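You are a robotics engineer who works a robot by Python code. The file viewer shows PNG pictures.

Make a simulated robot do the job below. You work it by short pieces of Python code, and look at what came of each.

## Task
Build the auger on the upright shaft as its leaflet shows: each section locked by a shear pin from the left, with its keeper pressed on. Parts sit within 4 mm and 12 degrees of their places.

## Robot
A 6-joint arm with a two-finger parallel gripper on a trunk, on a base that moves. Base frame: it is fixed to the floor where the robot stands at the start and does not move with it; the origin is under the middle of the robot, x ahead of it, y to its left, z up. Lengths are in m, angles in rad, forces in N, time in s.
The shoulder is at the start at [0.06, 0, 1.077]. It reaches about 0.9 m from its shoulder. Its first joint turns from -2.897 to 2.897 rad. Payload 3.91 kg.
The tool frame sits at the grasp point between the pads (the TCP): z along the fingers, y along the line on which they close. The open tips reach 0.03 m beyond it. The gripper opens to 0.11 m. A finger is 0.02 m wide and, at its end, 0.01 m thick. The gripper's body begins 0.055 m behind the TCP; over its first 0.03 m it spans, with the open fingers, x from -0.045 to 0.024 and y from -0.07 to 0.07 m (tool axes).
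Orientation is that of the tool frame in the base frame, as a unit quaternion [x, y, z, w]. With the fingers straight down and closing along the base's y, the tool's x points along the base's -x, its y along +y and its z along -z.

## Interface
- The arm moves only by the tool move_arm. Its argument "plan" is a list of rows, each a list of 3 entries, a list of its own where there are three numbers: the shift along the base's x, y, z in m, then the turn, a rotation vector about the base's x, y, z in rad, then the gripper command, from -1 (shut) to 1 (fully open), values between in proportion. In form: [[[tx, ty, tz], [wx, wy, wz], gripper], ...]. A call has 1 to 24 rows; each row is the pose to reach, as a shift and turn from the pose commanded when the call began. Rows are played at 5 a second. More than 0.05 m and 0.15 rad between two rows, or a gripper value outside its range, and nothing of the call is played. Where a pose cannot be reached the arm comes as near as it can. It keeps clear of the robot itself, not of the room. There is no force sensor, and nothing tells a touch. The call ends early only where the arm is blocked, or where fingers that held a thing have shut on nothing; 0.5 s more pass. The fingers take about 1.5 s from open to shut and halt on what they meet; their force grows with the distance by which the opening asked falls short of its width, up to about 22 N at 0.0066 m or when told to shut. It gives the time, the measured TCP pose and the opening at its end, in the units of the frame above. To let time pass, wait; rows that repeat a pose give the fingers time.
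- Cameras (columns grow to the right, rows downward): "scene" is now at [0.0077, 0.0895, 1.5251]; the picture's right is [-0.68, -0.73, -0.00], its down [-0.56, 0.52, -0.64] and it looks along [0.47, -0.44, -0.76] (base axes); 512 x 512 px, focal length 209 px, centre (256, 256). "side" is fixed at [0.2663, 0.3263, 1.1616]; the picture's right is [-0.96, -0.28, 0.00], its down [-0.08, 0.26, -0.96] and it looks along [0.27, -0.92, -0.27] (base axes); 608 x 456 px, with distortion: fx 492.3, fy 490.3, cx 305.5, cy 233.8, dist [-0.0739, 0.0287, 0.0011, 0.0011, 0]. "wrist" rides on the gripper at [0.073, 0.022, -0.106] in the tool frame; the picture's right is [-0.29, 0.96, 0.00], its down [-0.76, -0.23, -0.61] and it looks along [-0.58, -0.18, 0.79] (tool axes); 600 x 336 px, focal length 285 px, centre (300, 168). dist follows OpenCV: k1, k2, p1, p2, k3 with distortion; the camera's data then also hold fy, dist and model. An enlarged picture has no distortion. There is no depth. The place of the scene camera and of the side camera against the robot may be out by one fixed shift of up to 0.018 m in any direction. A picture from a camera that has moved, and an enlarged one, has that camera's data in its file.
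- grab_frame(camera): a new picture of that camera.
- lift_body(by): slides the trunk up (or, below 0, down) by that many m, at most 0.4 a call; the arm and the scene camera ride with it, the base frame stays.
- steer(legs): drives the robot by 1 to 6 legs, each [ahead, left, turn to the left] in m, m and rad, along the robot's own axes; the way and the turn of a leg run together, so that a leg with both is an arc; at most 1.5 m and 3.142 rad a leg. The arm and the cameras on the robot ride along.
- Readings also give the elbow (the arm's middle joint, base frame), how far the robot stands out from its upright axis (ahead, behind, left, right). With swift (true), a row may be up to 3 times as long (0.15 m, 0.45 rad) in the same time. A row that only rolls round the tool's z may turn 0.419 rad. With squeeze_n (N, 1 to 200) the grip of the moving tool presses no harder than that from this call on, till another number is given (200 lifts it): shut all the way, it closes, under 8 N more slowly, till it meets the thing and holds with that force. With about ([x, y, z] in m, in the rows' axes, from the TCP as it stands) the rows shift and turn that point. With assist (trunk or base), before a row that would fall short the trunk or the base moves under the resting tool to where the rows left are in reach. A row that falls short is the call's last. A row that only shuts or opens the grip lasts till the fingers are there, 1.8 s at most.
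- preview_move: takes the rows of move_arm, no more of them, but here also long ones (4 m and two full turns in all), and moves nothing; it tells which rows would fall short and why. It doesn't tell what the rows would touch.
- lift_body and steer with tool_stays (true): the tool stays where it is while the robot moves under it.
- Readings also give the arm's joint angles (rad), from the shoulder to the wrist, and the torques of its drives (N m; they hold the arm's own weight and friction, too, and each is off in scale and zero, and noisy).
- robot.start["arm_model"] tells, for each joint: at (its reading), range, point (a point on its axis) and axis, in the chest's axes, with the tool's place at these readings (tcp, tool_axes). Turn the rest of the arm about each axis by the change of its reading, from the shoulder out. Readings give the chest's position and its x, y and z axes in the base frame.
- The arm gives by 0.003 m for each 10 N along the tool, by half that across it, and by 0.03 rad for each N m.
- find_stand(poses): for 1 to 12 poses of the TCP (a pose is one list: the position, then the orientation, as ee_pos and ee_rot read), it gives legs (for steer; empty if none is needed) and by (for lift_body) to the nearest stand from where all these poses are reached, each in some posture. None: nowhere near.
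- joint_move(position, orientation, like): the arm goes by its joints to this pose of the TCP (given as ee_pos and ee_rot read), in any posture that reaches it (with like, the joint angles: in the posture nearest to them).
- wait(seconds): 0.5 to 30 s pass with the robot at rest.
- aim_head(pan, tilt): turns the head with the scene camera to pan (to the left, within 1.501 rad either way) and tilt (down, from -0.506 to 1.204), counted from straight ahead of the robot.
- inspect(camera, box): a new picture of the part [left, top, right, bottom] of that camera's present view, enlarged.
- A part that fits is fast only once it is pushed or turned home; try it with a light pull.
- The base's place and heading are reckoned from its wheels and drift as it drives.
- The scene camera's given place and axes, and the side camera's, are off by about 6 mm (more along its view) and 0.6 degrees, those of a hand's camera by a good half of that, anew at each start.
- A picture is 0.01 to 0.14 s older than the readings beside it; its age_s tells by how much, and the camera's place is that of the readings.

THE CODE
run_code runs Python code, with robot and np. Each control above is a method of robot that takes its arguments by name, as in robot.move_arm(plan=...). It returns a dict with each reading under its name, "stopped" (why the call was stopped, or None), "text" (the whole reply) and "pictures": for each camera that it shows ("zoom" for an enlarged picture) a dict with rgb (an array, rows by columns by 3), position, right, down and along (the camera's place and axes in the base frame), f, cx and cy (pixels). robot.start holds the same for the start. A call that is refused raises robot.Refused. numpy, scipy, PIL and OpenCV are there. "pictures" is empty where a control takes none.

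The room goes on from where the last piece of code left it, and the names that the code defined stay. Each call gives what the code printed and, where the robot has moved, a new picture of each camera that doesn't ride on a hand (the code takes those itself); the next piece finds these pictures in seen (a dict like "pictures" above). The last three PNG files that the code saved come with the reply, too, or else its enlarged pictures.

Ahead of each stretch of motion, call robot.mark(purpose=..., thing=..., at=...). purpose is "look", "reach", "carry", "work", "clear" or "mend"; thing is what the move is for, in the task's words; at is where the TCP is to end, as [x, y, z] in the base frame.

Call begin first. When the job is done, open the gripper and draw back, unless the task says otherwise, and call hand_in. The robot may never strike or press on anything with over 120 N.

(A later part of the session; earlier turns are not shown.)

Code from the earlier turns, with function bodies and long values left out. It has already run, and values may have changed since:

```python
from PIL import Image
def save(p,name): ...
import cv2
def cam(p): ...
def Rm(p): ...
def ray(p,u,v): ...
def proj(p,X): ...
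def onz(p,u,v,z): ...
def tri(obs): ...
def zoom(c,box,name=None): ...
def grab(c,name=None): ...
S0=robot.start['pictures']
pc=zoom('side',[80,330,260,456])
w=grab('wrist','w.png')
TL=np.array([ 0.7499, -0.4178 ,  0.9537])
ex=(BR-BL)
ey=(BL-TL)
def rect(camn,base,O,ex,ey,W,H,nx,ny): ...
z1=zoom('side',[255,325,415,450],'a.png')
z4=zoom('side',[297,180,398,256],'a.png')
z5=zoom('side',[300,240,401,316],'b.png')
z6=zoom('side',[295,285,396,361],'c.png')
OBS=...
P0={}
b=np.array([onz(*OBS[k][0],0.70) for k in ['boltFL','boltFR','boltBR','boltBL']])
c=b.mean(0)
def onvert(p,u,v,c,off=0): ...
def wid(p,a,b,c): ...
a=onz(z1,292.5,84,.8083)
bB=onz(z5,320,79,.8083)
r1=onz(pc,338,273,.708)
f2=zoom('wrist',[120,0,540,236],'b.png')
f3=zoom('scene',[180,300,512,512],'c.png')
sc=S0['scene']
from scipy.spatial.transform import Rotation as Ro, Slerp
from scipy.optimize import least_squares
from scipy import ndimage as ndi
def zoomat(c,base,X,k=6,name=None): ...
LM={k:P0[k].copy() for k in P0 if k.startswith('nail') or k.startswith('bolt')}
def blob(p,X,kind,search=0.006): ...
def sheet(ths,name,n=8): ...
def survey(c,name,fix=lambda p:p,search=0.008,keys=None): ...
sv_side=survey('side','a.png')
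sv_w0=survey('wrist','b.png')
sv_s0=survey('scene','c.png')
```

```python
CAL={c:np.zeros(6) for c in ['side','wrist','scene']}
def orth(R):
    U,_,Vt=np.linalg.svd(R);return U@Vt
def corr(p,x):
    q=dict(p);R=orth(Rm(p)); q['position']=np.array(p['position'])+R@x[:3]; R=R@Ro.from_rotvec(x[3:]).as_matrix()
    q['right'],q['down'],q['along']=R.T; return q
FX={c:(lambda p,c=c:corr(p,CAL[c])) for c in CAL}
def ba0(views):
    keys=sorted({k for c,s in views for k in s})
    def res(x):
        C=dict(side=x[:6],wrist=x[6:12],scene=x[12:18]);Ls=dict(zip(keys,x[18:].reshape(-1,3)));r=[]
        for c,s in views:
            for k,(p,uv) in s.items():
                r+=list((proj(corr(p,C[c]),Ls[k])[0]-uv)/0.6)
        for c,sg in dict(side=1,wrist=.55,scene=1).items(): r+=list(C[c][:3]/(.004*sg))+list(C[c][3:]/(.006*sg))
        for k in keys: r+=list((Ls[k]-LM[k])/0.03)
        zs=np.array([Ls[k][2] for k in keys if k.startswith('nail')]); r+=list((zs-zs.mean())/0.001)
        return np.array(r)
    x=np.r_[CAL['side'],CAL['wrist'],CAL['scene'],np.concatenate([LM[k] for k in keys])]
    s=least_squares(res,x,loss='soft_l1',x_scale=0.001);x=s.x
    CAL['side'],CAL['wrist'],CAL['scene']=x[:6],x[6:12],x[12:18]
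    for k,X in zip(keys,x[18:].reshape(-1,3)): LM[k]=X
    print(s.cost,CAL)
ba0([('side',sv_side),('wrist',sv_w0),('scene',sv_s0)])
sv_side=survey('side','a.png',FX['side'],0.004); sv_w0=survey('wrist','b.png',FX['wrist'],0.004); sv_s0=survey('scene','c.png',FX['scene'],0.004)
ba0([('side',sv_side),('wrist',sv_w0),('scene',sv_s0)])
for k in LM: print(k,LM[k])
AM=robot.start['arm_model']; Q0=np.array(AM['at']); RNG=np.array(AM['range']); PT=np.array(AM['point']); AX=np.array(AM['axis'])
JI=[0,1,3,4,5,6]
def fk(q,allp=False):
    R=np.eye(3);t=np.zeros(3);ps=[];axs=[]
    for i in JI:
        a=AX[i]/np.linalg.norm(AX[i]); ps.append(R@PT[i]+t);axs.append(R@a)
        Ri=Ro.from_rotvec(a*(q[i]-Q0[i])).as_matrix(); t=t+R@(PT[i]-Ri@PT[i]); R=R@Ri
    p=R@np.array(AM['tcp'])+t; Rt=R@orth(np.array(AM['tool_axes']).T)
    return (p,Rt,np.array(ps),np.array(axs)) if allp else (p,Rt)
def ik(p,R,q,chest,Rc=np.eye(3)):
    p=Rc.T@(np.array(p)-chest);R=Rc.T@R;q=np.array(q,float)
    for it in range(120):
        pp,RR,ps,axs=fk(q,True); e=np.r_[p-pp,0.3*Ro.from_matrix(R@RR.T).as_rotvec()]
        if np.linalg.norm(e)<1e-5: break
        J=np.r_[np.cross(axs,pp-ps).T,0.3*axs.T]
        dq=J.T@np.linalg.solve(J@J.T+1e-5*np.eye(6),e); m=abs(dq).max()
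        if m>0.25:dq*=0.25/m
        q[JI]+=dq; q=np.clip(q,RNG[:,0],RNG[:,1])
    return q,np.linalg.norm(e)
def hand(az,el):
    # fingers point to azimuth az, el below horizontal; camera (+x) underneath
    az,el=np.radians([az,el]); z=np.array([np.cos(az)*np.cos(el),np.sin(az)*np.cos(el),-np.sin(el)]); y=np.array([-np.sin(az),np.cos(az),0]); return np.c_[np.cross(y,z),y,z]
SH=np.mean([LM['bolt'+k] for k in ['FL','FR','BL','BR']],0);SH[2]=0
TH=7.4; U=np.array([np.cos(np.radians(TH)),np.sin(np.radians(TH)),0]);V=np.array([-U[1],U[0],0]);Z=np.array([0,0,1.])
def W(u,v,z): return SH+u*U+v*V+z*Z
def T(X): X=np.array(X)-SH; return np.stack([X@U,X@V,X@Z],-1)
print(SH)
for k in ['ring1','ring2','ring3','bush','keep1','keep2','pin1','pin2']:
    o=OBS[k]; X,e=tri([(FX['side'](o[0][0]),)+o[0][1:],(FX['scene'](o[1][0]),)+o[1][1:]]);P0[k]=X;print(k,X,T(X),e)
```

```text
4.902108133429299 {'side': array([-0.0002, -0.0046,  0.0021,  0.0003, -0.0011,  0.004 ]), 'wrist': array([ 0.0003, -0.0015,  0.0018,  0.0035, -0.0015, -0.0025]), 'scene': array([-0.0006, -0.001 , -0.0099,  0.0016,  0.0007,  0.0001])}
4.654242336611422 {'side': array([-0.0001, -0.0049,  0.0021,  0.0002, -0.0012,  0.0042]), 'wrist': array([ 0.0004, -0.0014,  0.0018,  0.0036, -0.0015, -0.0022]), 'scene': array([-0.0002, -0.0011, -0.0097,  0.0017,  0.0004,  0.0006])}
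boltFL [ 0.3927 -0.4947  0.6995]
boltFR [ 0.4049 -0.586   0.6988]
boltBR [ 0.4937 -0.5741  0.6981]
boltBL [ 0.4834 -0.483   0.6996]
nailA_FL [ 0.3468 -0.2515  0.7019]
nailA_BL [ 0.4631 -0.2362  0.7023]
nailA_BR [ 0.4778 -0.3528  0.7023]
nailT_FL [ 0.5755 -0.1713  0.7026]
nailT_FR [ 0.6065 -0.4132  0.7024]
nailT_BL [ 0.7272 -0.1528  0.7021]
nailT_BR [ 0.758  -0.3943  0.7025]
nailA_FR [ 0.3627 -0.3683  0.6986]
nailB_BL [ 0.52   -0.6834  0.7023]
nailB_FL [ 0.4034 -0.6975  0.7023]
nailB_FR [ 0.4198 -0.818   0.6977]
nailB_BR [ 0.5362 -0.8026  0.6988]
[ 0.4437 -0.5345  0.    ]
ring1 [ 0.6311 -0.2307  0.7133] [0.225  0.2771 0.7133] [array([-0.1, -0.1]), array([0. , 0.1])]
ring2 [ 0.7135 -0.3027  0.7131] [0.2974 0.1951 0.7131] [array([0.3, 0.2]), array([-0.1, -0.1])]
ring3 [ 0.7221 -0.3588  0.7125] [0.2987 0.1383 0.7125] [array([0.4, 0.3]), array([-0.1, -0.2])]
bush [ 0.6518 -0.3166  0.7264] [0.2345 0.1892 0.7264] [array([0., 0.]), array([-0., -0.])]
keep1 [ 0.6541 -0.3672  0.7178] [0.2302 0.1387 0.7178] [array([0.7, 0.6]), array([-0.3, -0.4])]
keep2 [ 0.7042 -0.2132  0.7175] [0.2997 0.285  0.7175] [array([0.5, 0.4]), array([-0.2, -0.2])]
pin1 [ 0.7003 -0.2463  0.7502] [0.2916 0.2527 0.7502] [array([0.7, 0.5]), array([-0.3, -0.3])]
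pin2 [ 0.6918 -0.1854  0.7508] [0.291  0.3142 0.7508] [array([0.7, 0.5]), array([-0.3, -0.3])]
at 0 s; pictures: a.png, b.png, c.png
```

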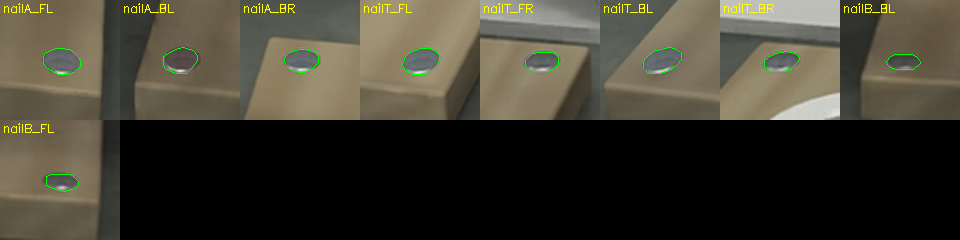

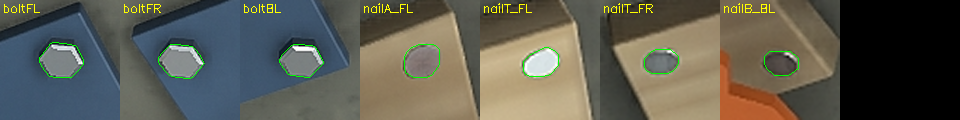

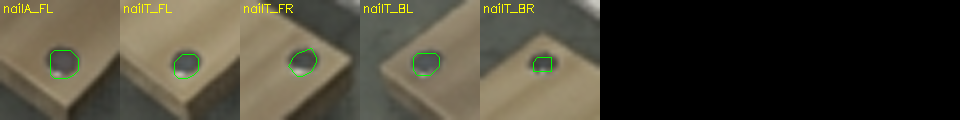

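```python
def sbox(P,lo,hi):
    lo,hi=np.array(lo),np.array(hi); d=np.abs(P-(lo+hi)/2)-(hi-lo)/2
    return np.linalg.norm(np.maximum(d,0),axis=1)+np.minimum(d.max(1),0)
def scyl(P,r,z0,z1):
    d=np.c_[np.hypot(P[:,0],P[:,1])-r,np.abs(P[:,2]-(z0+z1)/2)-(z1-z0)/2]
    return np.linalg.norm(np.maximum(d,0),axis=1)+np.minimum(d.max(1),0)
def handsdf(Pw,p,R,wd):
    P=(Pw-p)@R; A=P.copy();A[:,1]=np.abs(A[:,1])
    return dict(tip=sbox(A,[-.01,wd/2,0],[.01,wd/2+.01,.03]),fing=sbox(A,[-.012,wd/2,-.055],[.012,wd/2+.017,0.002]),
      body=sbox(P,[-.024,-.07,-.085],[.024,.07,-.055]),hous=sbox(P,[-.03,-.065,-.117],[.03,.065,-.085]),box=sbox(P,[-.045,-.035,-.1],[-.024,.035,-.055]),
      wrist=scyl(P,.05,-.26,-.12),camr=np.linalg.norm(P-[.079,.024,-.114],axis=1)-.03)
def clear(env,p,R,wd,top=2):
    o=[]
    for n,Pw in env.items():
        for k,d in handsdf(Pw,p,R,wd).items(): o.append((round(float(d.min())*1000,1),n,k))
    return sorted(o)[:top]
def cylpts(c,r,z0,z1,dz=.003,n=24):
    a=np.linspace(0,2*np.pi,n,endpoint=False); return np.array([[c[0]+r*np.cos(t),c[1]+r*np.sin(t),z] for t in a for z in np.linspace(z0,z1,int((z1-z0)/dz)+2)])
def secpts(c,yaw):
    # yaw: azimuth (deg) of the hole axis / end spokes; c: hub middle
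    P=[]
    for k in (0,np.pi):
        for f in np.linspace(0,np.pi,70):
            for r in (.075,.083,.092,.101):
                for dz in (-.0015,.0015): P.append([r*np.cos(f+k),r*np.sin(f+k),-.043+.086*f/np.pi+dz])
        for f in (0.1,np.pi/2,np.pi-.1):
            for r in np.linspace(.013,.08,20):
                for s in (-.008,0,.008):
                    for dz in (-.0015,.0015): P.append([r*np.cos(f+k)-s*np.sin(f+k),r*np.sin(f+k)+s*np.cos(f+k),-.043+.086*f/np.pi+s*.31+dz])
    return Ro.from_euler('z',yaw,degrees=True).apply(np.array(P))+c
def grid(o,a,b,n=25): return np.array([o+i*a+j*b for i in np.linspace(0,1,n) for j in np.linspace(0,1,n)])
HZ1,HZ2=0.798,0.908
ENV=dict(shaft=cylpts(SH,.0095,.69,1.003),leaf=grid(TL+[0,0,.005],ex,ey,40),wall=grid(W(-.6,-.37,.6),1.2*U,.8*Z,40),table=grid(W(-.135,-.37,.69),.6*U,.74*V,50))
secA=secpts(W(0,.235,.761),TH); secB=secpts(W(0,-.218,.761),TH-32)
def axial(d,al,be,sgn=1):
    # hand for a part pushed along d; hand leans by al from the axis toward direction be (0 front, 90 up, 180 back); camera on the far side from the axis
    al,be=np.radians([al,be]); n=-U*np.cos(be)+Z*np.sin(be); z=d*np.cos(al)-n*np.sin(al); x=sgn*(n*np.cos(al)+d*np.sin(al)); return np.c_[x,np.cross(z,x),z]
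def gp(al,depth=.007):
    # tool-frame place of the part's outer end face centre, so that the finger corner reaches depth along the part
    al=np.radians(al); d=np.array([np.sin(al),0,np.cos(al)]); n=np.array([np.cos(al),0,-np.sin(al)])
    off=np.interp(np.degrees(al),[0,20,45,70,90],[.01,.005,0,-.005,-.01])
    return np.array([.01,0,.03])-d*depth-n*off
m1=dict(sec=secpts(W(0,0,HZ1),TH+90),shaft=ENV['shaft'],leaf=ENV['leaf'],wall=ENV['wall'],table=ENV['table'])
print('lower pin, A standing')
for al in (30,45,55):
    for be in (30,40,50,60):
        R=axial(-V,al,be); p=W(0,.0218,HZ1)-R@gp(al); print(al,be,clear(dict(m1,A=secA),p,R,.013,3))
print('lower keeper, B standing')
for al in (45,55):
    for be in (120,130,140,150):
        R=axial(V,al,be); p=W(0,-.032,HZ1)-R@gp(al,.011); print(al,be,clear(dict(m1,B=secB),p,R,.013,3))
print('lower keeper, B gone')
for al in (0,10,20,30,45):
    for be in (0,20,45,90):
        R=axial(V,al,be); p=W(0,-.032,HZ1)-R@gp(al,.010); print(al,be,clear(dict(m1,peg=cylpts(W(0,-.218,0),.01,.7,.77)),p,R,.013,3))
```

```text
lower pin, A standing
30 30 [(-0.1, 'A', 'wrist'), (0.7, 'sec', 'body'), (5.0, 'sec', 'box')]
30 40 [(-2.5, 'sec', 'body'), (5.3, 'sec', 'box'), (5.6, 'shaft', 'tip')]
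30 50 [(-5.2, 'sec', 'body'), (1.7, 'sec', 'fing'), (5.8, 'shaft', 'tip')]
30 60 [(-7.4, 'sec', 'body'), (-3.2, 'sec', 'fing'), (6.1, 'shaft', 'tip')]
45 30 [(5.8, 'shaft', 'tip'), (8.3, 'sec', 'body'), (9.0, 'sec', 'box')]
45 40 [(3.8, 'sec', 'box'), (5.6, 'sec', 'fing'), (6.0, 'shaft', 'tip')]
45 50 [(-0.1, 'sec', 'box'), (0.5, 'sec', 'fing'), (2.8, 'sec', 'body')]
45 60 [(-4.9, 'sec', 'fing'), (-1.4, 'sec', 'box'), (-0.3, 'sec', 'body')]
55 30 [(5.4, 'shaft', 'tip'), (6.0, 'sec', 'body'), (9.8, 'sec', 'fing')]
55 40 [(5.2, 'sec', 'fing'), (5.6, 'shaft', 'tip'), (8.7, 'sec', 'tip')]
55 50 [(-0.2, 'sec', 'fing'), (6.0, 'sec', 'box'), (6.0, 'shaft', 'tip')]
55 60 [(-5.6, 'sec', 'fing'), (2.4, 'sec', 'box'), (6.2, 'shaft', 'tip')]
lower keeper, B standing
45 120 [(-4.4, 'sec', 'fing'), (1.2, 'sec', 'body'), (4.1, 'sec', 'box')]
45 130 [(0.9, 'sec', 'fing'), (4.3, 'sec', 'body'), (4.6, 'sec', 'box')]
45 140 [(6.0, 'sec', 'fing'), (8.2, 'sec', 'box'), (8.5, 'sec', 'body')]
45 150 [(10.3, 'sec', 'fing'), (10.5, 'B', 'box'), (11.8, 'shaft', 'tip')]
55 120 [(-5.2, 'sec', 'fing'), (5.9, 'sec', 'box'), (10.2, 'sec', 'body')]
55 130 [(0.3, 'sec', 'fing'), (9.6, 'sec', 'box'), (11.9, 'shaft', 'tip')]
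55 140 [(5.6, 'sec', 'fing'), (11.7, 'shaft', 'tip'), (14.0, 'sec', 'box')]
55 150 [(9.6, 'sec', 'body'), (10.1, 'sec', 'fing'), (11.6, 'shaft', 'tip')]
lower keeper, B gone
0 0 [(-22.0, 'peg', 'wrist'), (6.0, 'sec', 'body'), (8.7, 'sec', 'box')]
0 20 [(-22.0, 'peg', 'wrist'), (6.0, 'sec', 'body'), (6.6, 'sec', 'box')]
0 45 [(-22.0, 'peg', 'wrist'), (6.0, 'sec', 'box'), (8.0, 'sec', 'body')]
0 90 [(-22.0, 'peg', 'wrist'), (6.0, 'sec', 'box'), (13.5, 'shaft', 'tip')]
10 0 [(-14.7, 'peg', 'wrist'), (7.0, 'sec', 'body'), (10.6, 'sec', 'fing')]
10 20 [(-6.8, 'peg', 'wrist'), (4.8, 'sec', 'body'), (7.7, 'sec', 'fing')]
10 45 [(1.1, 'peg', 'wrist'), (2.7, 'sec', 'body'), (8.2, 'sec', 'fing')]
10 90 [(3.6, 'sec', 'body'), (7.3, 'peg', 'wrist'), (11.7, 'sec', 'fing')]
20 0 [(6.4, 'sec', 'body'), (8.3, 'sec', 'fing'), (8.8, 'peg', 'wrist')]
20 20 [(1.8, 'sec', 'fing'), (2.9, 'sec', 'body'), (12.6, 'shaft', 'tip')]
20 45 [(-1.2, 'sec', 'fing'), (0.1, 'sec', 'body'), (12.6, 'shaft', 'tip')]
20 90 [(-2.7, 'sec', 'body'), (0.3, 'sec', 'fing'), (13.5, 'shaft', 'tip')]
30 0 [(4.6, 'sec', 'body'), (5.5, 'sec', 'fing'), (12.7, 'shaft', 'tip')]
30 20 [(-2.6, 'sec', 'fing'), (0.6, 'sec', 'body'), (12.0, 'sec', 'box')]
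30 45 [(-6.3, 'sec', 'fing'), (-1.4, 'sec', 'body'), (12.7, 'shaft', 'tip')]
30 90 [(-6.8, 'sec', 'fing'), (-4.2, 'sec', 'body'), (13.5, 'shaft', 'tip')]
45 0 [(-0.3, 'sec', 'body'), (0.6, 'sec', 'fing'), (11.1, 'sec', 'box')]
45 20 [(-7.9, 'sec', 'fing'), (-3.4, 'sec', 'body'), (7.9, 'sec', 'box')]
45 45 [(-8.4, 'sec', 'fing'), (-1.8, 'sec', 'body'), (5.6, 'sec', 'box')]
45 90 [(-8.4, 'sec', 'fing'), (-2.3, 'sec', 'body'), (6.3, 'sec', 'box')]
at 0 s; pictures: none, as the robot has not moved
```

```python
q5_=FX['side'](z5); a=onz(q5_,554,145,.8035);b=onz(q5_,100,55,.8035);hb=onz(q5_,320,79,.8105);print(T(a),T(b),T(hb),np.linalg.norm(a-b),np.degrees(np.arctan2(*(b-a)[[1,0]])))
q1_=FX['side'](z1); a2=onz(q1_,542,118,.8035);b2=onz(q1_,54,81,.8035);print(T(a2),T(b2),np.degrees(np.arctan2(*(b2-a2)[[1,0]])))
YB=np.degrees(np.arctan2(*(b-a)[[1,0]])); HB=hb.copy(); HA=onz(q1_,292.5,84,.8105)
secA=secpts(HA-[0,0,.05],TH); secB=secpts(HB-[0,0,.05],YB)
ZB=0.702
tray=dict(ring1=cylpts(P0['ring1'],.0165,ZB,ZB+.01),ring2=cylpts(P0['ring2'],.0165,ZB,ZB+.01),ring3=cylpts(P0['ring3'],.0165,ZB,ZB+.01),
  bush=np.r_[cylpts(P0['bush'],.02,ZB,ZB+.006),cylpts(P0['bush'],.0135,ZB,ZB+.024)],keep1=cylpts(P0['keep1'],.0065,ZB,ZB+.015),keep2=cylpts(P0['keep2'],.0065,ZB,ZB+.015),
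  pin1=cylpts(P0['pin1'],.0065,ZB,ZB+.049),pin2=cylpts(P0['pin2'],.0065,ZB,ZB+.049),h1=cylpts(P0['pin1'],.0085,ZB,ZB+.022),h2=cylpts(P0['pin2'],.0085,ZB,ZB+.022))
def pickpose(k,az,al,depth):
    R=hand(az,90-al); return P0[k]-R@gp(al,depth),R
for k,al,dp,wd in [('ring1',45,.009,.045),('ring2',45,.009,.045),('ring3',45,.009,.045),('pin1',45,.007,.025),('pin2',45,.007,.025),('keep1',20,.01,.023),('keep2',20,.01,.019),('bush',45,.016,.04)]:
    print(k)
    for az in (30,7,-15,-35,-55,-80):
        p,R=pickpose(k,az,al,dp); e={n:v for n,v in tray.items() if n!=k}; e.update(A=secA,leaf=ENV['leaf'],shaft=ENV['shaft'],sec=m1['sec']); print('  ',az,clear(e,p,R,wd,3))
```

```text
[-0.0936 -0.1724  0.8035] [ 0.0887 -0.2582  0.8035] [-0.0036 -0.2178  0.8105] 0.20147214282159978 -17.80303990335445
[-0.1022  0.2347  0.8035] [0.0989 0.2344 0.8035] 7.32705890808783
ring1
   30 [(-15.0, 'A', 'wrist'), (4.1, 'A', 'camr'), (16.0, 'A', 'hous')]
   7 [(-12.1, 'A', 'camr'), (1.2, 'A', 'wrist'), (8.9, 'A', 'hous')]
   -15 [(22.0, 'A', 'hous'), (26.1, 'A', 'camr'), (29.9, 'A', 'body')]
   -35 [(32.1, 'h2', 'tip'), (34.1, 'pin2', 'tip'), (36.4, 'keep2', 'tip')]
   -55 [(29.8, 'pin2', 'fing'), (30.1, 'h2', 'fing'), (32.8, 'h1', 'tip')]
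   -80 [(21.1, 'h2', 'fing'), (21.7, 'pin2', 'fing'), (23.3, 'pin2', 'body')]
ring2
   30 [(6.9, 'ring3', 'tip'), (10.5, 'ring3', 'fing'), (14.6, 'leaf', 'hous')]
   7 [(7.9, 'ring3', 'tip'), (11.6, 'pin1', 'fing'), (12.5, 'h1', 'fing')]
   -15 [(3.8, 'h1', 'fing'), (5.1, 'pin1', 'fing'), (7.0, 'ring3', 'tip')]
   -35 [(-6.2, 'pin1', 'fing'), (4.5, 'bush', 'fing'), (8.5, 'h1', 'fing')]
   -55 [(-1.3, 'pin1', 'fing'), (5.5, 'bush', 'fing'), (9.2, 'pin1', 'body')]
   -80 [(4.1, 'pin2', 'camr'), (6.4, 'pin1', 'body'), (10.7, 'bush', 'tip')]
ring3
   30 [(-15.6, 'leaf', 'hous'), (5.3, 'leaf', 'wrist'), (6.7, 'ring2', 'tip')]
   7 [(-3.4, 'leaf', 'hous'), (-2.5, 'leaf', 'body'), (7.9, 'ring2', 'tip')]
   -15 [(6.7, 'ring2', 'tip'), (10.0, 'ring2', 'fing'), (14.4, 'leaf', 'body')]
   -35 [(9.0, 'pin1', 'body'), (10.0, 'ring2', 'fing'), (11.3, 'ring2', 'tip')]
   -55 [(15.1, 'pin1', 'camr'), (15.3, 'pin2', 'camr'), (15.5, 'ring1', 'camr')]
   -80 [(-1.1, 'pin2', 'camr'), (8.3, 'pin1', 'camr'), (10.9, 'keep2', 'camr')]
pin1
   30 [(15.0, 'A', 'camr'), (19.6, 'h1', 'tip'), (29.6, 'keep2', 'tip')]
   7 [(19.6, 'h1', 'tip'), (26.9, 'keep2', 'tip'), (30.1, 'A', 'camr')]
   -15 [(19.6, 'h1', 'tip'), (23.4, 'pin2', 'fing'), (26.7, 'keep2', 'tip')]
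   -35 [(19.6, 'h1', 'tip'), (21.8, 'pin2', 'fing'), (27.6, 'pin2', 'tip')]
   -55 [(19.6, 'h1', 'tip'), (26.6, 'pin2', 'fing'), (30.6, 'pin2', 'tip')]
   -80 [(19.6, 'h1', 'tip'), (32.7, 'pin2', 'fing'), (36.6, 'keep2', 'tip')]
pin2
   30 [(20.2, 'h2', 'tip'), (23.9, 'pin1', 'fing'), (26.9, 'keep2', 'tip')]
   7 [(20.3, 'h2', 'tip'), (27.2, 'keep2', 'tip'), (32.6, 'pin1', 'tip')]
   -15 [(20.2, 'h2', 'tip'), (29.7, 'keep2', 'tip'), (29.9, 'pin1', 'tip')]
   -35 [(20.2, 'h2', 'tip'), (30.1, 'pin1', 'tip'), (33.3, 'keep2', 'tip')]
   -55 [(20.2, 'h2', 'tip'), (35.2, 'pin1', 'tip'), (36.1, 'keep2', 'tip')]
   -80 [(20.2, 'h2', 'tip'), (35.7, 'keep2', 'tip'), (41.5, 'h2', 'fing')]
keep1
   30 [(-12.9, 'leaf', 'body'), (-2.4, 'leaf', 'hous'), (8.7, 'bush', 'tip')]
   7 [(0.3, 'leaf', 'body'), (9.4, 'bush', 'tip'), (13.6, 'A', 'camr')]
   -15 [(8.3, 'A', 'camr'), (8.9, 'bush', 'tip'), (9.8, 'bush', 'fing')]
   -35 [(9.0, 'bush', 'fing'), (11.5, 'bush', 'tip'), (25.8, 'leaf', 'box')]
   -55 [(14.9, 'bush', 'fing'), (17.2, 'bush', 'tip'), (26.9, 'ring3', 'tip')]
   -80 [(22.0, 'bush', 'fing'), (24.0, 'bush', 'tip'), (30.5, 'ring3', 'tip')]
keep2
   30 [(-5.5, 'pin1', 'fing'), (-2.4, 'pin2', 'fing'), (2.2, 'pin1', 'tip')]
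   7 [(-3.8, 'pin2', 'fing'), (-0.6, 'pin1', 'fing'), (1.3, 'h2', 'tip')]
   -15 [(-7.4, 'pin2', 'fing'), (-0.1, 'pin1', 'fing'), (0.1, 'pin2', 'tip')]
   -35 [(-3.1, 'pin2', 'fing'), (1.8, 'h1', 'tip'), (3.7, 'pin1', 'tip')]
   -55 [(1.4, 'pin2', 'fing'), (3.3, 'h1', 'tip'), (5.0, 'pin1', 'tip')]
   -80 [(0.7, 'pin2', 'fing'), (8.1, 'pin2', 'tip'), (9.7, 'h1', 'tip')]
bush
   30 [(-4.4, 'A', 'camr'), (6.5, 'A', 'hous'), (11.9, 'keep1', 'fing')]
   7 [(-0.3, 'A', 'wrist'), (1.1, 'A', 'camr'), (14.1, 'keep1', 'tip')]
   -15 [(-5.4, 'A', 'wrist'), (6.3, 'A', 'camr'), (13.0, 'keep1', 'tip')]
   -35 [(5.0, 'A', 'hous'), (15.1, 'keep1', 'tip'), (17.4, 'A', 'wrist')]
   -55 [(17.5, 'ring2', 'tip'), (23.4, 'keep1', 'tip'), (31.9, 'pin1', 'body')]
   -80 [(9.9, 'pin1', 'body'), (12.8, 'pin2', 'camr'), (16.7, 'ring2', 'tip')]
at 0 s; pictures: none, as the robot has not moved
```

```python
def ikall(p,R,chest):
    out=[]; wc=p-0.205*R[:,2]-chest-[.06,0,0]; q1=-np.arctan2(wc[1],wc[0])
    for q5,q6,q7 in [(0,1,0),(1.5,1,-1.5),(-1.5,1,1.5),(0,-1,0),(1.5,-1,-1.5),(-1.5,-1,1.5),(1.5,1,1.5),(-1.5,1,-1.5),(1.5,-1,1.5),(-1.5,-1,-1.5)]:
        q,e=ik(p,R,[q1,.4,0,1.5,q5,q6,q7],chest)
        if e<1e-3 and not any(np.abs(q-o).max()<.05 for o in out): out.append(q)
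    return sorted(out,key=lambda q:-q[5])
GS=np.array([0,0,.02])
def keyposes():
    K=[]
    def add(n,X,R,g): K.append((n,np.array(X)-R@g,R))
    g=gp(45,.009)
    add('ring1',P0['ring1'],hand(-35,45),g); add('top',W(0,0,1.03),hand(-35,45),g); add('seat',W(0,0,.748),hand(-35,45),g)
    add('B',HB-[0,0,.015],hand(YB,45),GS); add('Bup',HB+[0,0,.30],hand(YB,45),GS);add('sectop',W(0,0,1.11),hand(TH-90,45),GS);add('secseat',W(0,0,.833),hand(TH-90,45),GS)
    add('pin1',P0['pin1'],hand(-35,45),gp(45)); add('pinin',W(0,.022,HZ1),axial(-V,45,32),gp(45))
    add('keep1',P0['keep1'],hand(-50,70),gp(20,.01)); add('keeppre',W(0,-.14,HZ1),axial(V,20,0),gp(20,.01)); add('keepin',W(0,-.032,HZ1),axial(V,20,0),gp(20,.01))
    add('ring3',P0['ring3'],hand(-35,45),g); add('A',HA-[0,0,.015],hand(TH,45),GS); add('Aup',HA+[0,0,.3],hand(TH,45),GS)
    add('pin2',P0['pin2'],hand(-25,45),gp(45)); add('pinin2',W(0,.022,HZ2),axial(-V,45,32),gp(45))
    add('keep2',P0['keep2'],hand(7,70),gp(20,.01));add('keep2b',P0['keep2'],hand(-60,70),gp(20,.01)); add('keepin2',W(0,-.032,HZ2),axial(V,20,0),gp(20,.01))
    return K
for (u,v,z) in [(-.475,.15,1.076),(-.475,.15,.88)]:
    ch=W(u,v,z);print(ch)
    for n,p,R in keyposes(): print('  ',n,[np.round(q[JI],2) for q in ikall(p,R,ch)])
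```

```text
[-0.0467 -0.4469  1.076 ]
   ring1 [array([-0.56,  1.49,  0.87, -1.13,  0.8 ,  2.01]), array([-0.56,  1.49,  0.87,  2.01, -0.8 , -1.13])]
   top [array([-0.01,  0.26,  2.02, -1.19,  0.46,  1.62]), array([-0.01,  0.26,  2.02,  1.95, -0.46, -1.52])]
   seat [array([-0.01,  1.16,  1.96,  0.64, -0.77, -0.02])]
   B [array([ 0.7 ,  1.06,  1.71,  2.49,  0.46, -2.83]), array([ 0.7 ,  1.06,  1.71, -0.65, -0.46,  0.31])]
   Bup [array([ 0.7 ,  0.36,  1.61,  0.6 ,  0.5 , -0.82]), array([ 0.7 ,  0.36,  1.61, -2.55, -0.5 ,  2.32])]
   sectop [array([-0.17,  0.4 ,  1.55, -0.81,  1.33,  1.87]), array([-0.17,  0.4 ,  1.55,  2.33, -1.33, -1.27])]
   secseat [array([-0.17,  0.98,  1.68, -1.11,  0.91,  2.51]), array([-0.17,  0.98,  1.68,  2.04, -0.91, -0.63])]
   pin1 [array([-0.48,  1.52,  0.62, -0.98,  0.85,  1.72]), array([-0.48,  1.52,  0.62,  2.16, -0.86, -1.42])]
   pinin [array([-0.29,  1.26,  1.95, -2.14,  1.22,  1.22]), array([-0.29,  1.26,  1.95,  1.01, -1.22, -1.92])]
   keep1 [array([-0.23,  1.43,  0.78, -0.43,  0.82,  1.38]), array([-0.23,  1.43,  0.78,  2.71, -0.82, -1.76])]
   keeppre []
   keepin [array([ 0.72,  1.59,  1.  ,  1.13,  1.83, -1.07]), array([ 0.72,  1.59,  1.  , -2.01, -1.83,  2.07])]
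   ring3 [array([-0.3 ,  1.56,  0.7 , -1.11,  0.67,  1.75]), array([-0.3 ,  1.55,  0.7 ,  2.03, -0.67, -1.4 ])]
   A [array([-0.48,  1.02,  2.1 ,  0.35, -0.77, -0.01])]
   Aup [array([-0.48,  0.03,  1.99, -0.6 ,  0.44,  0.8 ]), array([-0.48,  0.03,  1.99,  2.55, -0.44, -2.34])]
   pin2 [array([-0.55,  1.52,  0.63, -1.  ,  0.78,  1.66]), array([-0.55,  1.52,  0.63,  2.14, -0.78, -1.49])]
   pinin2 [array([-0.29,  0.89,  2.1 , -2.05,  1.11,  1.01]), array([-0.29,  0.89,  2.1 ,  1.09, -1.11, -2.13])]
   keep2 [array([-0.35,  1.58,  0.43, -0.11,  0.79,  0.29])]
   keep2b []
   keepin2 [array([ 0.72,  1.31,  1.21,  1.15,  1.86, -1.01]), array([ 0.72,  1.31,  1.21, -1.99, -1.86,  2.13])]
[-0.0467 -0.4469  0.88  ]
   ring1 [array([-0.56,  1.07,  1.05, -0.96,  0.92,  1.75]), array([-0.56,  1.07,  1.05,  2.18, -0.92, -1.4 ])]
   top [array([-0.01, -0.01,  1.64, -0.55,  0.91,  0.83]), array([-0.01, -0.01,  1.64,  2.59, -0.91, -2.31])]
   seat [array([-0.01,  0.5 ,  2.09, -1.85,  0.44,  2.34]), array([-0.01,  0.5 ,  2.09,  1.29, -0.44, -0.8 ])]
   B [array([ 0.7 ,  0.56,  1.75,  1.28,  0.28, -1.56]), array([ 0.7 ,  0.56,  1.75, -1.86, -0.28,  1.59])]
   Bup [array([ 0.7 ,  0.25,  1.15,  0.32,  1.02, -0.45]), array([ 0.7 ,  0.25,  1.15, -2.82, -1.02,  2.69])]
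   sectop [array([-0.17,  0.3 ,  1.08, -0.8 ,  1.73,  1.47]), array([-0.17,  0.3 ,  1.08,  2.34, -1.73, -1.68])]
   secseat [array([-0.17,  0.53,  1.65, -0.87,  1.18,  2.05]), array([-0.17,  0.53,  1.65,  2.27, -1.18, -1.09])]
   pin1 [array([-0.48,  1.15,  0.75, -0.84,  1.  ,  1.48]), array([-0.48,  1.15,  0.75,  2.3 , -1.  , -1.66])]
   pinin [array([-0.29,  0.58,  2.14, -1.91,  1.  ,  0.73]), array([-0.29,  0.58,  2.14,  1.23, -1.  , -2.41])]
   keep1 [array([-0.23,  1.07,  0.87, -0.36,  1.07,  1.25]), array([-0.23,  1.07,  0.87,  2.79, -1.07, -1.89])]
   keeppre []
   keepin [array([ 0.72,  1.11,  1.29,  1.18,  1.9 , -0.9 ]), array([ 0.72,  1.11,  1.29, -1.96, -1.9 ,  2.24])]
   ring3 [array([-0.3 ,  1.15,  0.89, -0.91,  0.78,  1.48]), array([-0.3 ,  1.15,  0.89,  2.23, -0.78, -1.66])]
   A [array([-0.48,  0.31,  2.15, -1.88,  0.25,  2.14]), array([-0.48,  0.31,  2.15,  1.26, -0.25, -1.  ])]
   Aup [array([-0.48, -0.1 ,  1.49, -0.29,  1.01,  0.4 ]), array([-0.48, -0.1 ,  1.49,  2.86, -1.01, -2.74])]
   pin2 [array([-0.55,  1.15,  0.76, -0.83,  0.93,  1.4 ]), array([-0.55,  1.15,  0.76,  2.31, -0.93, -1.74])]
   pinin2 [array([-0.29,  0.24,  2.07, -1.63,  0.92,  0.24]), array([-0.29,  0.24,  2.07,  1.51, -0.92, -2.91])]
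   keep2 [array([-0.35,  1.23,  0.55, -0.09,  1.02,  0.26])]
   keep2b []
   keepin2 [array([ 0.72,  0.89,  1.32,  1.25,  1.97, -0.7 ]), array([ 0.72,  0.89,  1.32, -1.89, -1.97,  2.44])]
at 0 s; pictures: none, as the robot has not moved
```

```python
f4=zoom('wrist',[320,0,480,90],'a.png')
fw=FX['wrist'](f2)
print('legs',onz(fw,334,20,0),onz(fw,350,13,0),onz(fw,128,115,0),onz(fw,143,109,0))
print('chest',onz(sc,192,410,.89),onz(sc,245,345,.89),onz(sc,340,410,.89),onz(f3,15,345,.89),onz(f3,255,365,.89))
for al,be in [(20,0),(25,0),(25,-5),(25,-10),(30,-10)]:
    R=axial(V,al,be); p=W(0,-.032,HZ1)-R@gp(al,.010); print(al,be,clear(dict(m1,peg=cylpts(W(0,-.218,0),.01,.7,.77)),p,R,.013,4))
    for ch in (W(-.475,.08,.86),):
        print([np.round(q[JI],2) for q in ikall(p,R,ch)][:1],[np.round(q[JI],2) for q in ikall(p+[0,0,.11]-.02*V,R,ch)][:1])
ch=W(-.475,.08,.86);print(ch)
for n,p,R in keyposes(): print('  ',n,[np.round(q[JI],2) for q in ikall(p,R,ch)][:1])
```

```text
legs [ 0.3015 -0.2395  0.    ] [ 0.2974 -0.1958  0.    ] [ 0.3765 -0.892   0.    ] [ 0.3729 -0.8394  0.    ]
chest [0.1449 0.1767 0.89  ] [ 0.1729 -0.019   0.89  ] [-0.1013 -0.0898  0.89  ] [0.1597 0.1741 0.89  ] [-0.1172 -0.088   0.89  ]
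20 0 [(6.4, 'sec', 'body'), (8.3, 'sec', 'fing'), (8.8, 'peg', 'wrist'), (13.1, 'shaft', 'tip')]
[array([ 0.63,  0.99,  1.51,  1.24,  1.81, -0.97])] [array([ 0.66,  0.78,  1.46,  1.29,  1.91, -0.72])]
25 0 [(5.6, 'sec', 'body'), (6.9, 'sec', 'fing'), (12.9, 'shaft', 'tip'), (13.4, 'sec', 'box')]
[array([ 0.64,  0.97,  1.57,  1.29,  1.76, -1.  ])] [array([ 0.67,  0.75,  1.53,  1.33,  1.85, -0.74])]
25 -5 [(6.8, 'sec', 'body'), (8.7, 'sec', 'fing'), (12.7, 'shaft', 'tip'), (13.9, 'sec', 'box')]
[array([ 0.64,  0.99,  1.57,  1.31,  1.79, -1.09])] [array([ 0.67,  0.76,  1.53,  1.35,  1.87, -0.83])]
25 -10 [(8.1, 'sec', 'body'), (10.8, 'sec', 'fing'), (12.6, 'shaft', 'tip'), (13.9, 'sec', 'box')]
[array([ 0.64,  1.01,  1.56,  1.32,  1.81, -1.17])] [array([ 0.67,  0.78,  1.53,  1.37,  1.89, -0.92])]
30 -10 [(7.3, 'sec', 'body'), (10.1, 'sec', 'fing'), (12.6, 'shaft', 'tip'), (14.6, 'sec', 'box')]
[array([ 0.65,  0.99,  1.63,  1.38,  1.78, -1.21])] [array([ 0.68,  0.75,  1.6 ,  1.42,  1.84, -0.94])]
[-0.0377 -0.5163  0.86  ]
   ring1 [array([-0.67,  1.12,  0.87, -0.88,  1.07,  1.69])]
   top [array([-0.24, -0.02,  1.59, -0.65,  1.09,  1.02])]
   seat [array([-0.24,  0.44,  2.08, -1.5 ,  0.56,  2.17])]
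   B [array([ 0.56,  0.42,  1.89,  1.27,  0.19, -1.45])]
   Bup [array([ 0.57,  0.12,  1.23,  0.21,  1.03, -0.29])]
   sectop [array([-0.33,  0.34,  0.98, -0.82,  1.89,  1.53])]
   secseat [array([-0.33,  0.51,  1.6 , -0.79,  1.32,  2.1 ])]
   pin1 [array([-0.58,  1.22,  0.54, -0.8 ,  1.17,  1.44])]
   pinin [array([-0.52,  0.54,  2.08, -1.64,  1.08,  0.59])]
   keep1 [array([-0.34,  1.08,  0.79, -0.36,  1.17,  1.34])]
   keeppre [array([ 0.77,  1.12,  1.18,  1.18,  1.97, -0.81])]
   keepin [array([ 0.63,  0.99,  1.51,  1.24,  1.81, -0.97])]
   ring3 [array([-0.41,  1.16,  0.8 , -0.87,  0.91,  1.48])]
   A [array([-0.7 ,  0.32,  2.04, -1.38,  0.4 ,  1.79])]
   Aup [array([-0.7 , -0.01,  1.35, -0.43,  1.13,  0.62])]
   pin2 [array([-0.65,  1.24,  0.52, -0.78,  1.1 ,  1.35])]
   pinin2 [array([-0.52,  0.23,  1.99, -1.43,  1.1 ,  0.15])]
   keep2 [array([-0.45,  1.29,  0.37, -0.12,  1.16,  0.36])]
   keep2b []
   keepin2 [array([ 0.63,  0.75,  1.51,  1.3 ,  1.88, -0.74])]
at 0 s; pictures: a.png
```

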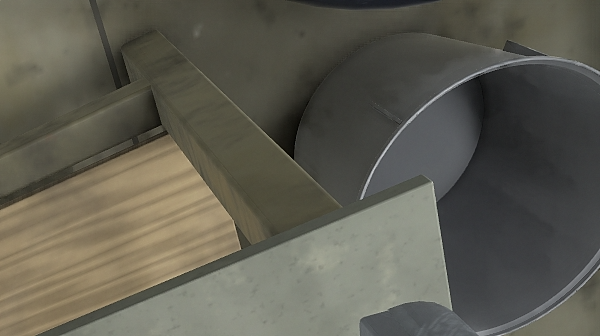

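```python
class St: pass
S=St(); S.r=robot.start; S.g=1.0
def meas(r=None):
    r=r or S.r; return np.array(r['ee_pos']),Ro.from_quat(r['ee_rot']).as_matrix()
S.p,S.R=meas()
def G(wd): return float(np.clip(wd/0.055-1,-1,1))
def rv(R): return Ro.from_matrix(R).as_rotvec()
def RV(v): return Ro.from_rotvec(v).as_matrix()
def lerp(a,b,t): return (a[0]+(b[0]-a[0])*t, RV(rv(b[1]@a[1].T)*t)@a[1], a[2]+(b[2]-a[2])*t)
def mkpath(wps,v=0.042,wv=0.13,blend=0.04,ease=True):
    # wps: (p,R[,grip[,speed per row]])
    K=[(S.p,S.R,S.g)];sp=[]
    for x in wps:
        K.append((np.array(x[0],float),x[1] if x[1] is not None else K[-1][1],x[2] if len(x)>2 and x[2] is not None else K[-1][2])); sp.append(x[3] if len(x)>3 else v)
    n=len(K)-1; Ls=[np.linalg.norm(K[i+1][0]-K[i][0])+1e-9 for i in range(n)]
    D=[K[0]];DS=[sp[0]]
    for i in range(n):
        t0=0 if i==0 else min(.45,blend/Ls[i]); t1=1 if i==n-1 else 1-min(.45,blend/Ls[i])
        for t in np.linspace(t0,t1,41)[1:]: D.append(lerp(K[i],K[i+1],t));DS.append(sp[i])
        if i<n-1:
            a=D[-1]; c=lerp(K[i+1],K[i+2],min(.45,blend/Ls[i+1]))
            for t in np.linspace(0,1,21)[1:]: D.append(lerp(lerp(a,K[i+1],t),lerp(K[i+1],c,t),t));DS.append(sp[i]+(sp[i+1]-sp[i])*t)
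    s=[0]
    for a,b,vv in zip(D[:-1],D[1:],DS[1:]): s.append(s[-1]+max(np.linalg.norm(b[0]-a[0])/vv,np.linalg.norm(rv(b[1]@a[1].T))/wv,abs(b[2]-a[2])/0.3,1e-9))
    s=np.array(s); tot=s[-1]
    N=max(1,int(np.ceil(tot+(1.0 if ease and tot>1.5 else 0)))); wt=np.ones(N)
    if ease and tot>1.5: wt[0]=wt[-1]=0.5
    out=[]
    for x in np.cumsum(wt)/wt.sum()*tot:
        i=min(np.searchsorted(s,x),len(s)-1); out.append(lerp(D[i-1],D[i],np.clip((x-s[i-1])/(s[i]-s[i-1]),0,1)))
    return out
def check(P,env=None,wd=None,verbose=False):
    q=np.array(S.r['joint angles']); ch=np.array(S.r['chest position']); Rc=orth(np.array(S.r['chest axes']).T); qs=[q];es=[];cl=[]
    for i,(p,R,g) in enumerate(P):
        q,e=ik(p,R,q,ch,Rc);qs.append(q);es.append(e)
        if env: cl.append(clear(env,p,R,wd if wd is not None else (g+1)*.055,1)[0]+(i,))
        if verbose: print(i,T(p),q[JI],round(e,4),cl[-1] if env else '')
    qs=np.array(qs); print('rows',len(P),'ikerr',round(max(es),4),'max dq',np.abs(np.diff(qs,axis=0)).max(0)[JI].round(2),'margin',np.minimum(qs-RNG[:,0],RNG[:,1]-qs).min(0)[JI].round(2),'end',qs[-1][JI].round(2),sorted(cl)[:3])
    return max(es)<1e-3
def play(P,**kw):
    n=len(P); k=int(np.ceil(n/24)); 
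    for idx in np.array_split(np.arange(n),k):
        C=[P[i] for i in idx]
        plan=[[(p-S.p).tolist(),rv(R@S.R.T).tolist(),float(g)] for p,R,g in C]
        r=robot.move_arm(plan=plan,**kw); S.r=r; S.p,S.R,S.g=C[-1]
        mp,mR=meas()
        print('t',r['t'],'T',T(mp),'err mm',((mp-S.p)*1000).round(2),'mrad',(rv(mR@S.R.T)*1000).round(1),'w',r['width'],'tq',r['joint torques'])
        if r['stopped']: print('STOPPED',r['text']); S.p,S.R=meas(); return False
    return True
def go(wps,sq=None,**kw): return play(mkpath(wps,**kw),**({} if sq is None else dict(squeeze_n=sq)))
def grip(g,n=1,sq=None): return play([(S.p,S.R,g)]*n,**({} if sq is None else dict(squeeze_n=sq)))
def mark(purpose,thing,at): robot.mark(purpose=purpose,thing=thing,at=[float(x) for x in at])
# finger sightings in the wrist camera, fully open
fo1=zoom('wrist',[150,125,250,181],'a.png'); fo2=zoom('wrist',[385,65,485,121],'b.png')
P=mkpath([([0.42,-0.22,1.18],hand(-12,84)),([0.53,0.22,1.19],hand(-30,72),G(.06))],blend=0.15)
ok=check(P)
mark('reach','spacer',P0['ring1'])
if ok and play(P):
    print(S.r['text'])
    r=robot.steer(legs=[[-0.046,-0.18,0],[0.006,-0.32,0]]);print(r['text']);S.r=r
    if not r['stopped']:
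        r=robot.lift_body(by=-0.21);print(r['text']);S.r=r
    S.p,S.R=meas()
    w1=grab('wrist','c.png')
```

```text
rows 20 ikerr 0.0 max dq [0.12 0.07 0.1  0.04 0.04 0.15] margin [1.47 1.56 1.02 2.59 0.57 1.61] end [-0.55  0.5   1.05 -0.28  1.44  1.09] []
t 5.2 T [0.1826 0.7379 1.1908] err mm [-0.3  0.8  0.8] mrad [-0.8  2.8  3.4] w 0.0595 tq [0.87, -11.38, 0.73, -4.28, -0.46, -0.26, 0.12]
t: 5.2
ee_pos: [0.5297, 0.2208, 1.1908]
ee_rot: [0.254, 0.955, -0.041, 0.15]
width: 0.0595
joint angles: [-0.543, 0.496, 0.0, 1.058, -0.274, 1.438, 1.079]
joint torques: [0.87, -11.38, 0.73, -4.28, -0.46, -0.26, 0.12]
elbow: [0.1878, 0.0766, 1.41]
joints allow a turn about the tool's z of: [1.92, -4.014]
trunk travel left (down, up): [-0.517, 0.073]
robot x, y, heading: [0.0014, 0.0026, -0.004]
stands out: [0.565, 0.296, 0.316, 0.296]
chest position: [0.0013, -0.0001, 1.0774]
chest axes: [[1.0, 0.0, -0.0006], [0.0, 1.0, -0.001], [0.0006, 0.001, 1.0]]
head pan, tilt: [-0.745, 0.871]
t: 8.6
ee_pos: [0.4914, -0.2815, 1.1917]
ee_rot: [0.252, 0.955, -0.04, 0.149]
width: 0.0595
joint angles: [-0.541, 0.496, 0.0, 1.058, -0.274, 1.438, 1.079]
joint torques: [0.93, -10.82, 0.92, -4.61, -0.51, -0.13, 0.19]
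elbow: [0.1483, -0.4248, 1.4115]
trunk travel left (down, up): [-0.517, 0.073]
robot x, y, heading: [-0.0381, -0.4976, 0.002]
stands out: [0.565, 0.296, 0.316, 0.296]
chest position: [-0.0363, -0.5012, 1.0771]
chest axes: [[1.0, 0.0036, -0.0007], [-0.0036, 1.0, -0.0012], [0.0007, 0.0013, 1.0]]
head pan, tilt: [-0.745, 0.871]
t: 11.8
ee_pos: [0.4905, -0.283, 0.9818]
ee_rot: [0.252, 0.955, -0.04, 0.149]
width: 0.0595
joint angles: [-0.541, 0.496, 0.0, 1.054, -0.274, 1.442, 1.077]
joint torques: [0.68, -10.65, 0.68, -4.45, -0.52, -0.34, 0.24]
elbow: [0.1481, -0.428, 1.2006]
trunk travel left (down, up): [-0.307, 0.283]
robot x, y, heading: [-0.0381, -0.4975, 0.002]
stands out: [0.565, 0.296, 0.315, 0.296]
chest position: [-0.0381, -0.5023, 0.8664]
chest axes: [[1.0, 0.0036, -0.0006], [-0.0036, 1.0, -0.0009], [0.0006, 0.0009, 1.0]]
head pan, tilt: [-0.745, 0.871]
at 12 s; pictures: scene, side, a.png, b.png, c.png
```

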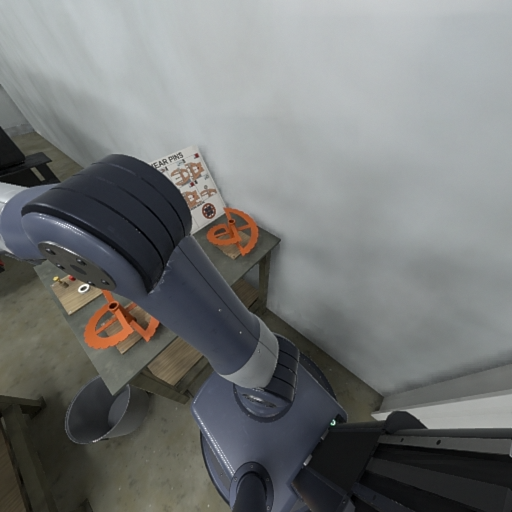

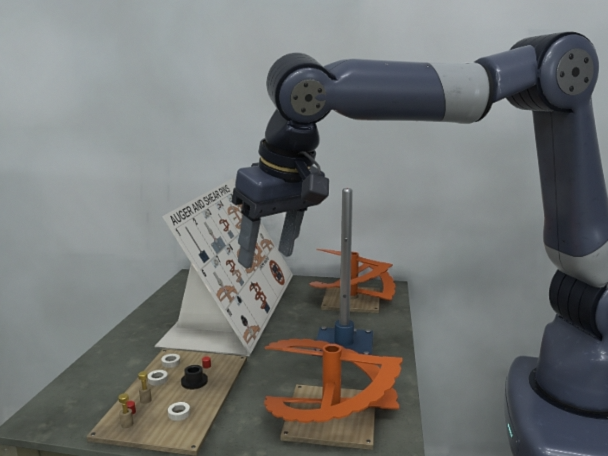

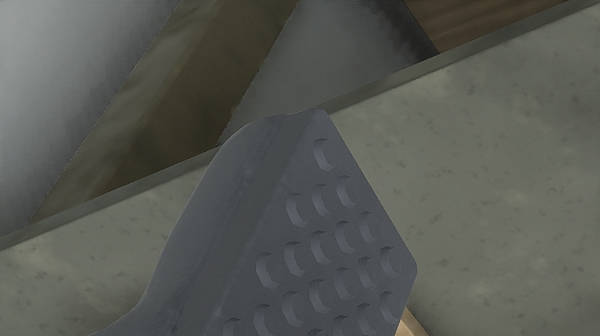

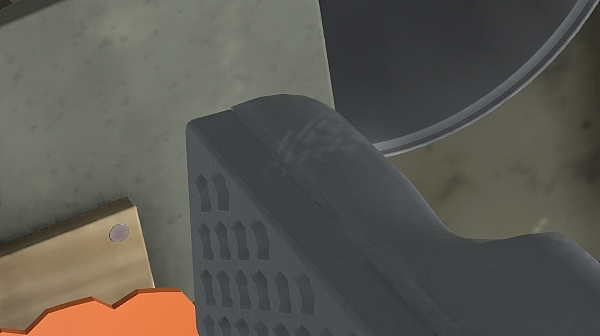

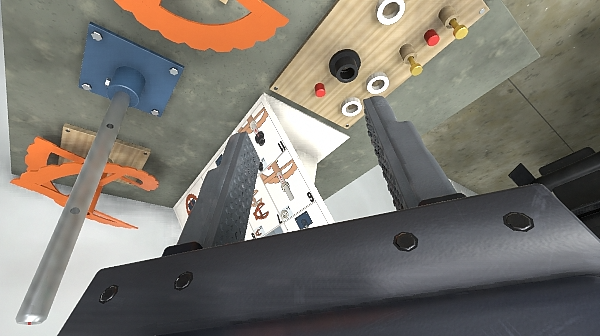

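```python
print(cam(seen['side']));print(cam(w1));print(cam(seen['scene']))
def mount(wp,p,R): return R.T@(wp['position']-p), R.T@orth(Rm(wp))
p_,R_=meas(robot.start); print(mount(w,p_,R_))
print(mount(w1,*meas()))
def fkw(r):
    p,R=fk(np.array(r['joint angles'])); Rc=orth(np.array(r['chest axes']).T); return np.array(r['chest position'])+Rc@p,Rc@R
print(mount(w,*fkw(robot.start)));print(mount(w1,*fkw(S.r)))
print([grab('wrist')['position'] for i in range(3)])
sv_w1=survey('wrist','a.png',FX['wrist'],0.012)
for k,(p,uv) in sv_w1.items(): print(k,(onz(FX['wrist'](p),*uv,LM[k][2])-LM[k])*1000)
sv_s1=survey('scene','b.png',FX['scene'],0.012)
for k,(p,uv) in sv_s1.items(): print(k,(onz(FX['scene'](p),*uv,LM[k][2])-LM[k])*1000)
h1=zoom('side',[185,120,385,275],'c.png')
```

```text
{'position': array([0.2663, 0.3263, 1.1616]), 'right': array([-0.9596, -0.2813,  0.    ]), 'down': array([-0.0766,  0.2614, -0.9622]), 'along': array([ 0.2706, -0.9233, -0.2724]), 'f': 492.3, 'cx': 305.5, 'cy': 233.8, 'fy': 490.3, 'dist': array([-0.0739,  0.0287,  0.0011,  0.0011,  0.    ]), 'model': 'radial', 'age_s': 0.114}
{'position': array([ 0.4146, -0.2124,  1.0612]), 'right': array([0.7134, 0.6952, 0.0884]), 'down': array([ 0.353 , -0.4655,  0.8116]), 'along': array([ 0.6054, -0.5477, -0.5775]), 'f': 285.0, 'cx': 300.0, 'cy': 168.0, 'age_s': 0.138}
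{'position': array([-0.0294, -0.4118,  1.3145]), 'right': array([-0.6758, -0.7371,  0.0011]), 'down': array([-0.5638,  0.516 , -0.6449]), 'along': array([ 0.4747, -0.4364, -0.7643]), 'f': 209.0, 'cx': 256.0, 'cy': 256.0, 'age_s': 0.133}
(array([ 0.0726,  0.0216, -0.1049]), array([[-0.2897, -0.76  , -0.5817],
       [ 0.9571, -0.2297, -0.1765],
       [ 0.0005, -0.6079,  0.794 ]]))
(array([ 0.0718,  0.0238, -0.1064]), array([[-0.2914, -0.7586, -0.5827],
       [ 0.9566, -0.2317, -0.1768],
       [-0.0009, -0.609 ,  0.7932]]))
(array([ 0.0727,  0.0223, -0.1047]), array([[-0.2896, -0.7601, -0.5816],
       [ 0.9571, -0.23  , -0.1761],
       [ 0.0001, -0.6077,  0.7942]]))
(array([ 0.0711,  0.0233, -0.106 ]), array([[-0.2905, -0.7599, -0.5816],
       [ 0.9569, -0.232 , -0.1748],
       [-0.0021, -0.6073,  0.7945]]))
[array([ 0.4146, -0.2124,  1.0612]), array([ 0.4146, -0.2124,  1.0612]), array([ 0.4146, -0.2124,  1.0612])]
boltFL [ -2.4825 -10.9692   0.    ]
boltBL [ -0.8717 -10.5337   0.    ]
nailT_FR [ 2.8857 -8.0905  0.    ]
nailT_BL [ 5.4208 -3.3588 -0.    ]
nailT_BR [ 4.6756 -6.9879  0.    ]
nailB_BL [  1.4197 -10.3465   0.    ]
nailB_FL [  0.1001 -11.6886   0.    ]
nailA_FL [ 3.7402 -0.8373  0.    ]
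nailT_FL [ 3.8139 -1.45    0.    ]
nailT_BL [ 4.2035 -0.5366  0.    ]
nailB_FL [ 3.8616 -0.2534  0.    ]
at 12 s; pictures: a.png, b.png, c.png
```

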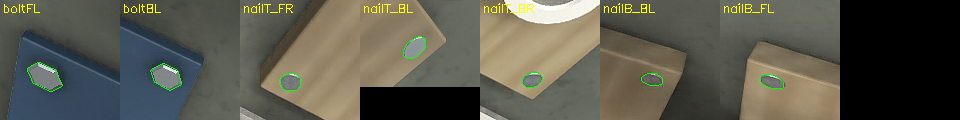

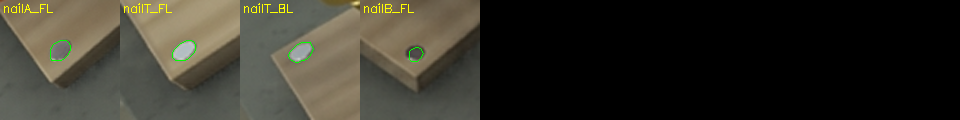

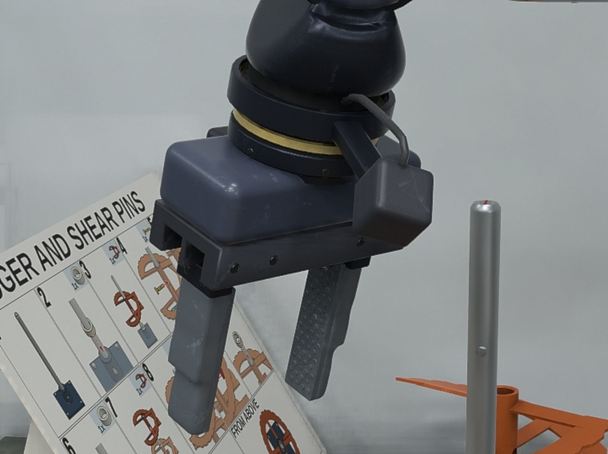

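```python
fm1=zoom('wrist',[195,125,295,181]); fm2=zoom('wrist',[335,90,435,146])
def up(p,box,k=3,gain=True):
    im=p['rgb'][box[1]:box[3],box[0]:box[2]].astype(float)
    if gain:
        lo,hi=np.percentile(im,[2,gain if gain is not True else 75]); im=np.clip((im-lo)/(hi-lo)*200+20,0,255)
    im=cv2.resize(im.astype(np.uint8),None,fx=k,fy=k,interpolation=cv2.INTER_CUBIC)
    for x in range((box[0]+19)//20*20,box[2],20):
        X=int((x-box[0]+.5)*k); cv2.line(im,(X,0),(X,6),(255,255,0),1); cv2.putText(im,str(x),(X-12,18),0,.35,(255,255,0))
    for y in range((box[1]+19)//20*20,box[3],20):
        Y=int((y-box[1]+.5)*k); cv2.line(im,(0,Y),(6,Y),(255,255,0),1); cv2.putText(im,str(y),(8,Y+4),0,.35,(255,255,0))
    return im
def sv(im,n): Image.fromarray(im).save(n)
sv(np.hstack([up(fo1,[200,86,440,336]),up(fo2,[160,86,400,336])]),'a.png')
sv(np.hstack([up(fm1,[130,30,400,336],gain=60),up(fm2,[150,10,420,316],gain=60)]),'b.png')
```

```text
at 12 s; pictures: a.png, b.png
```

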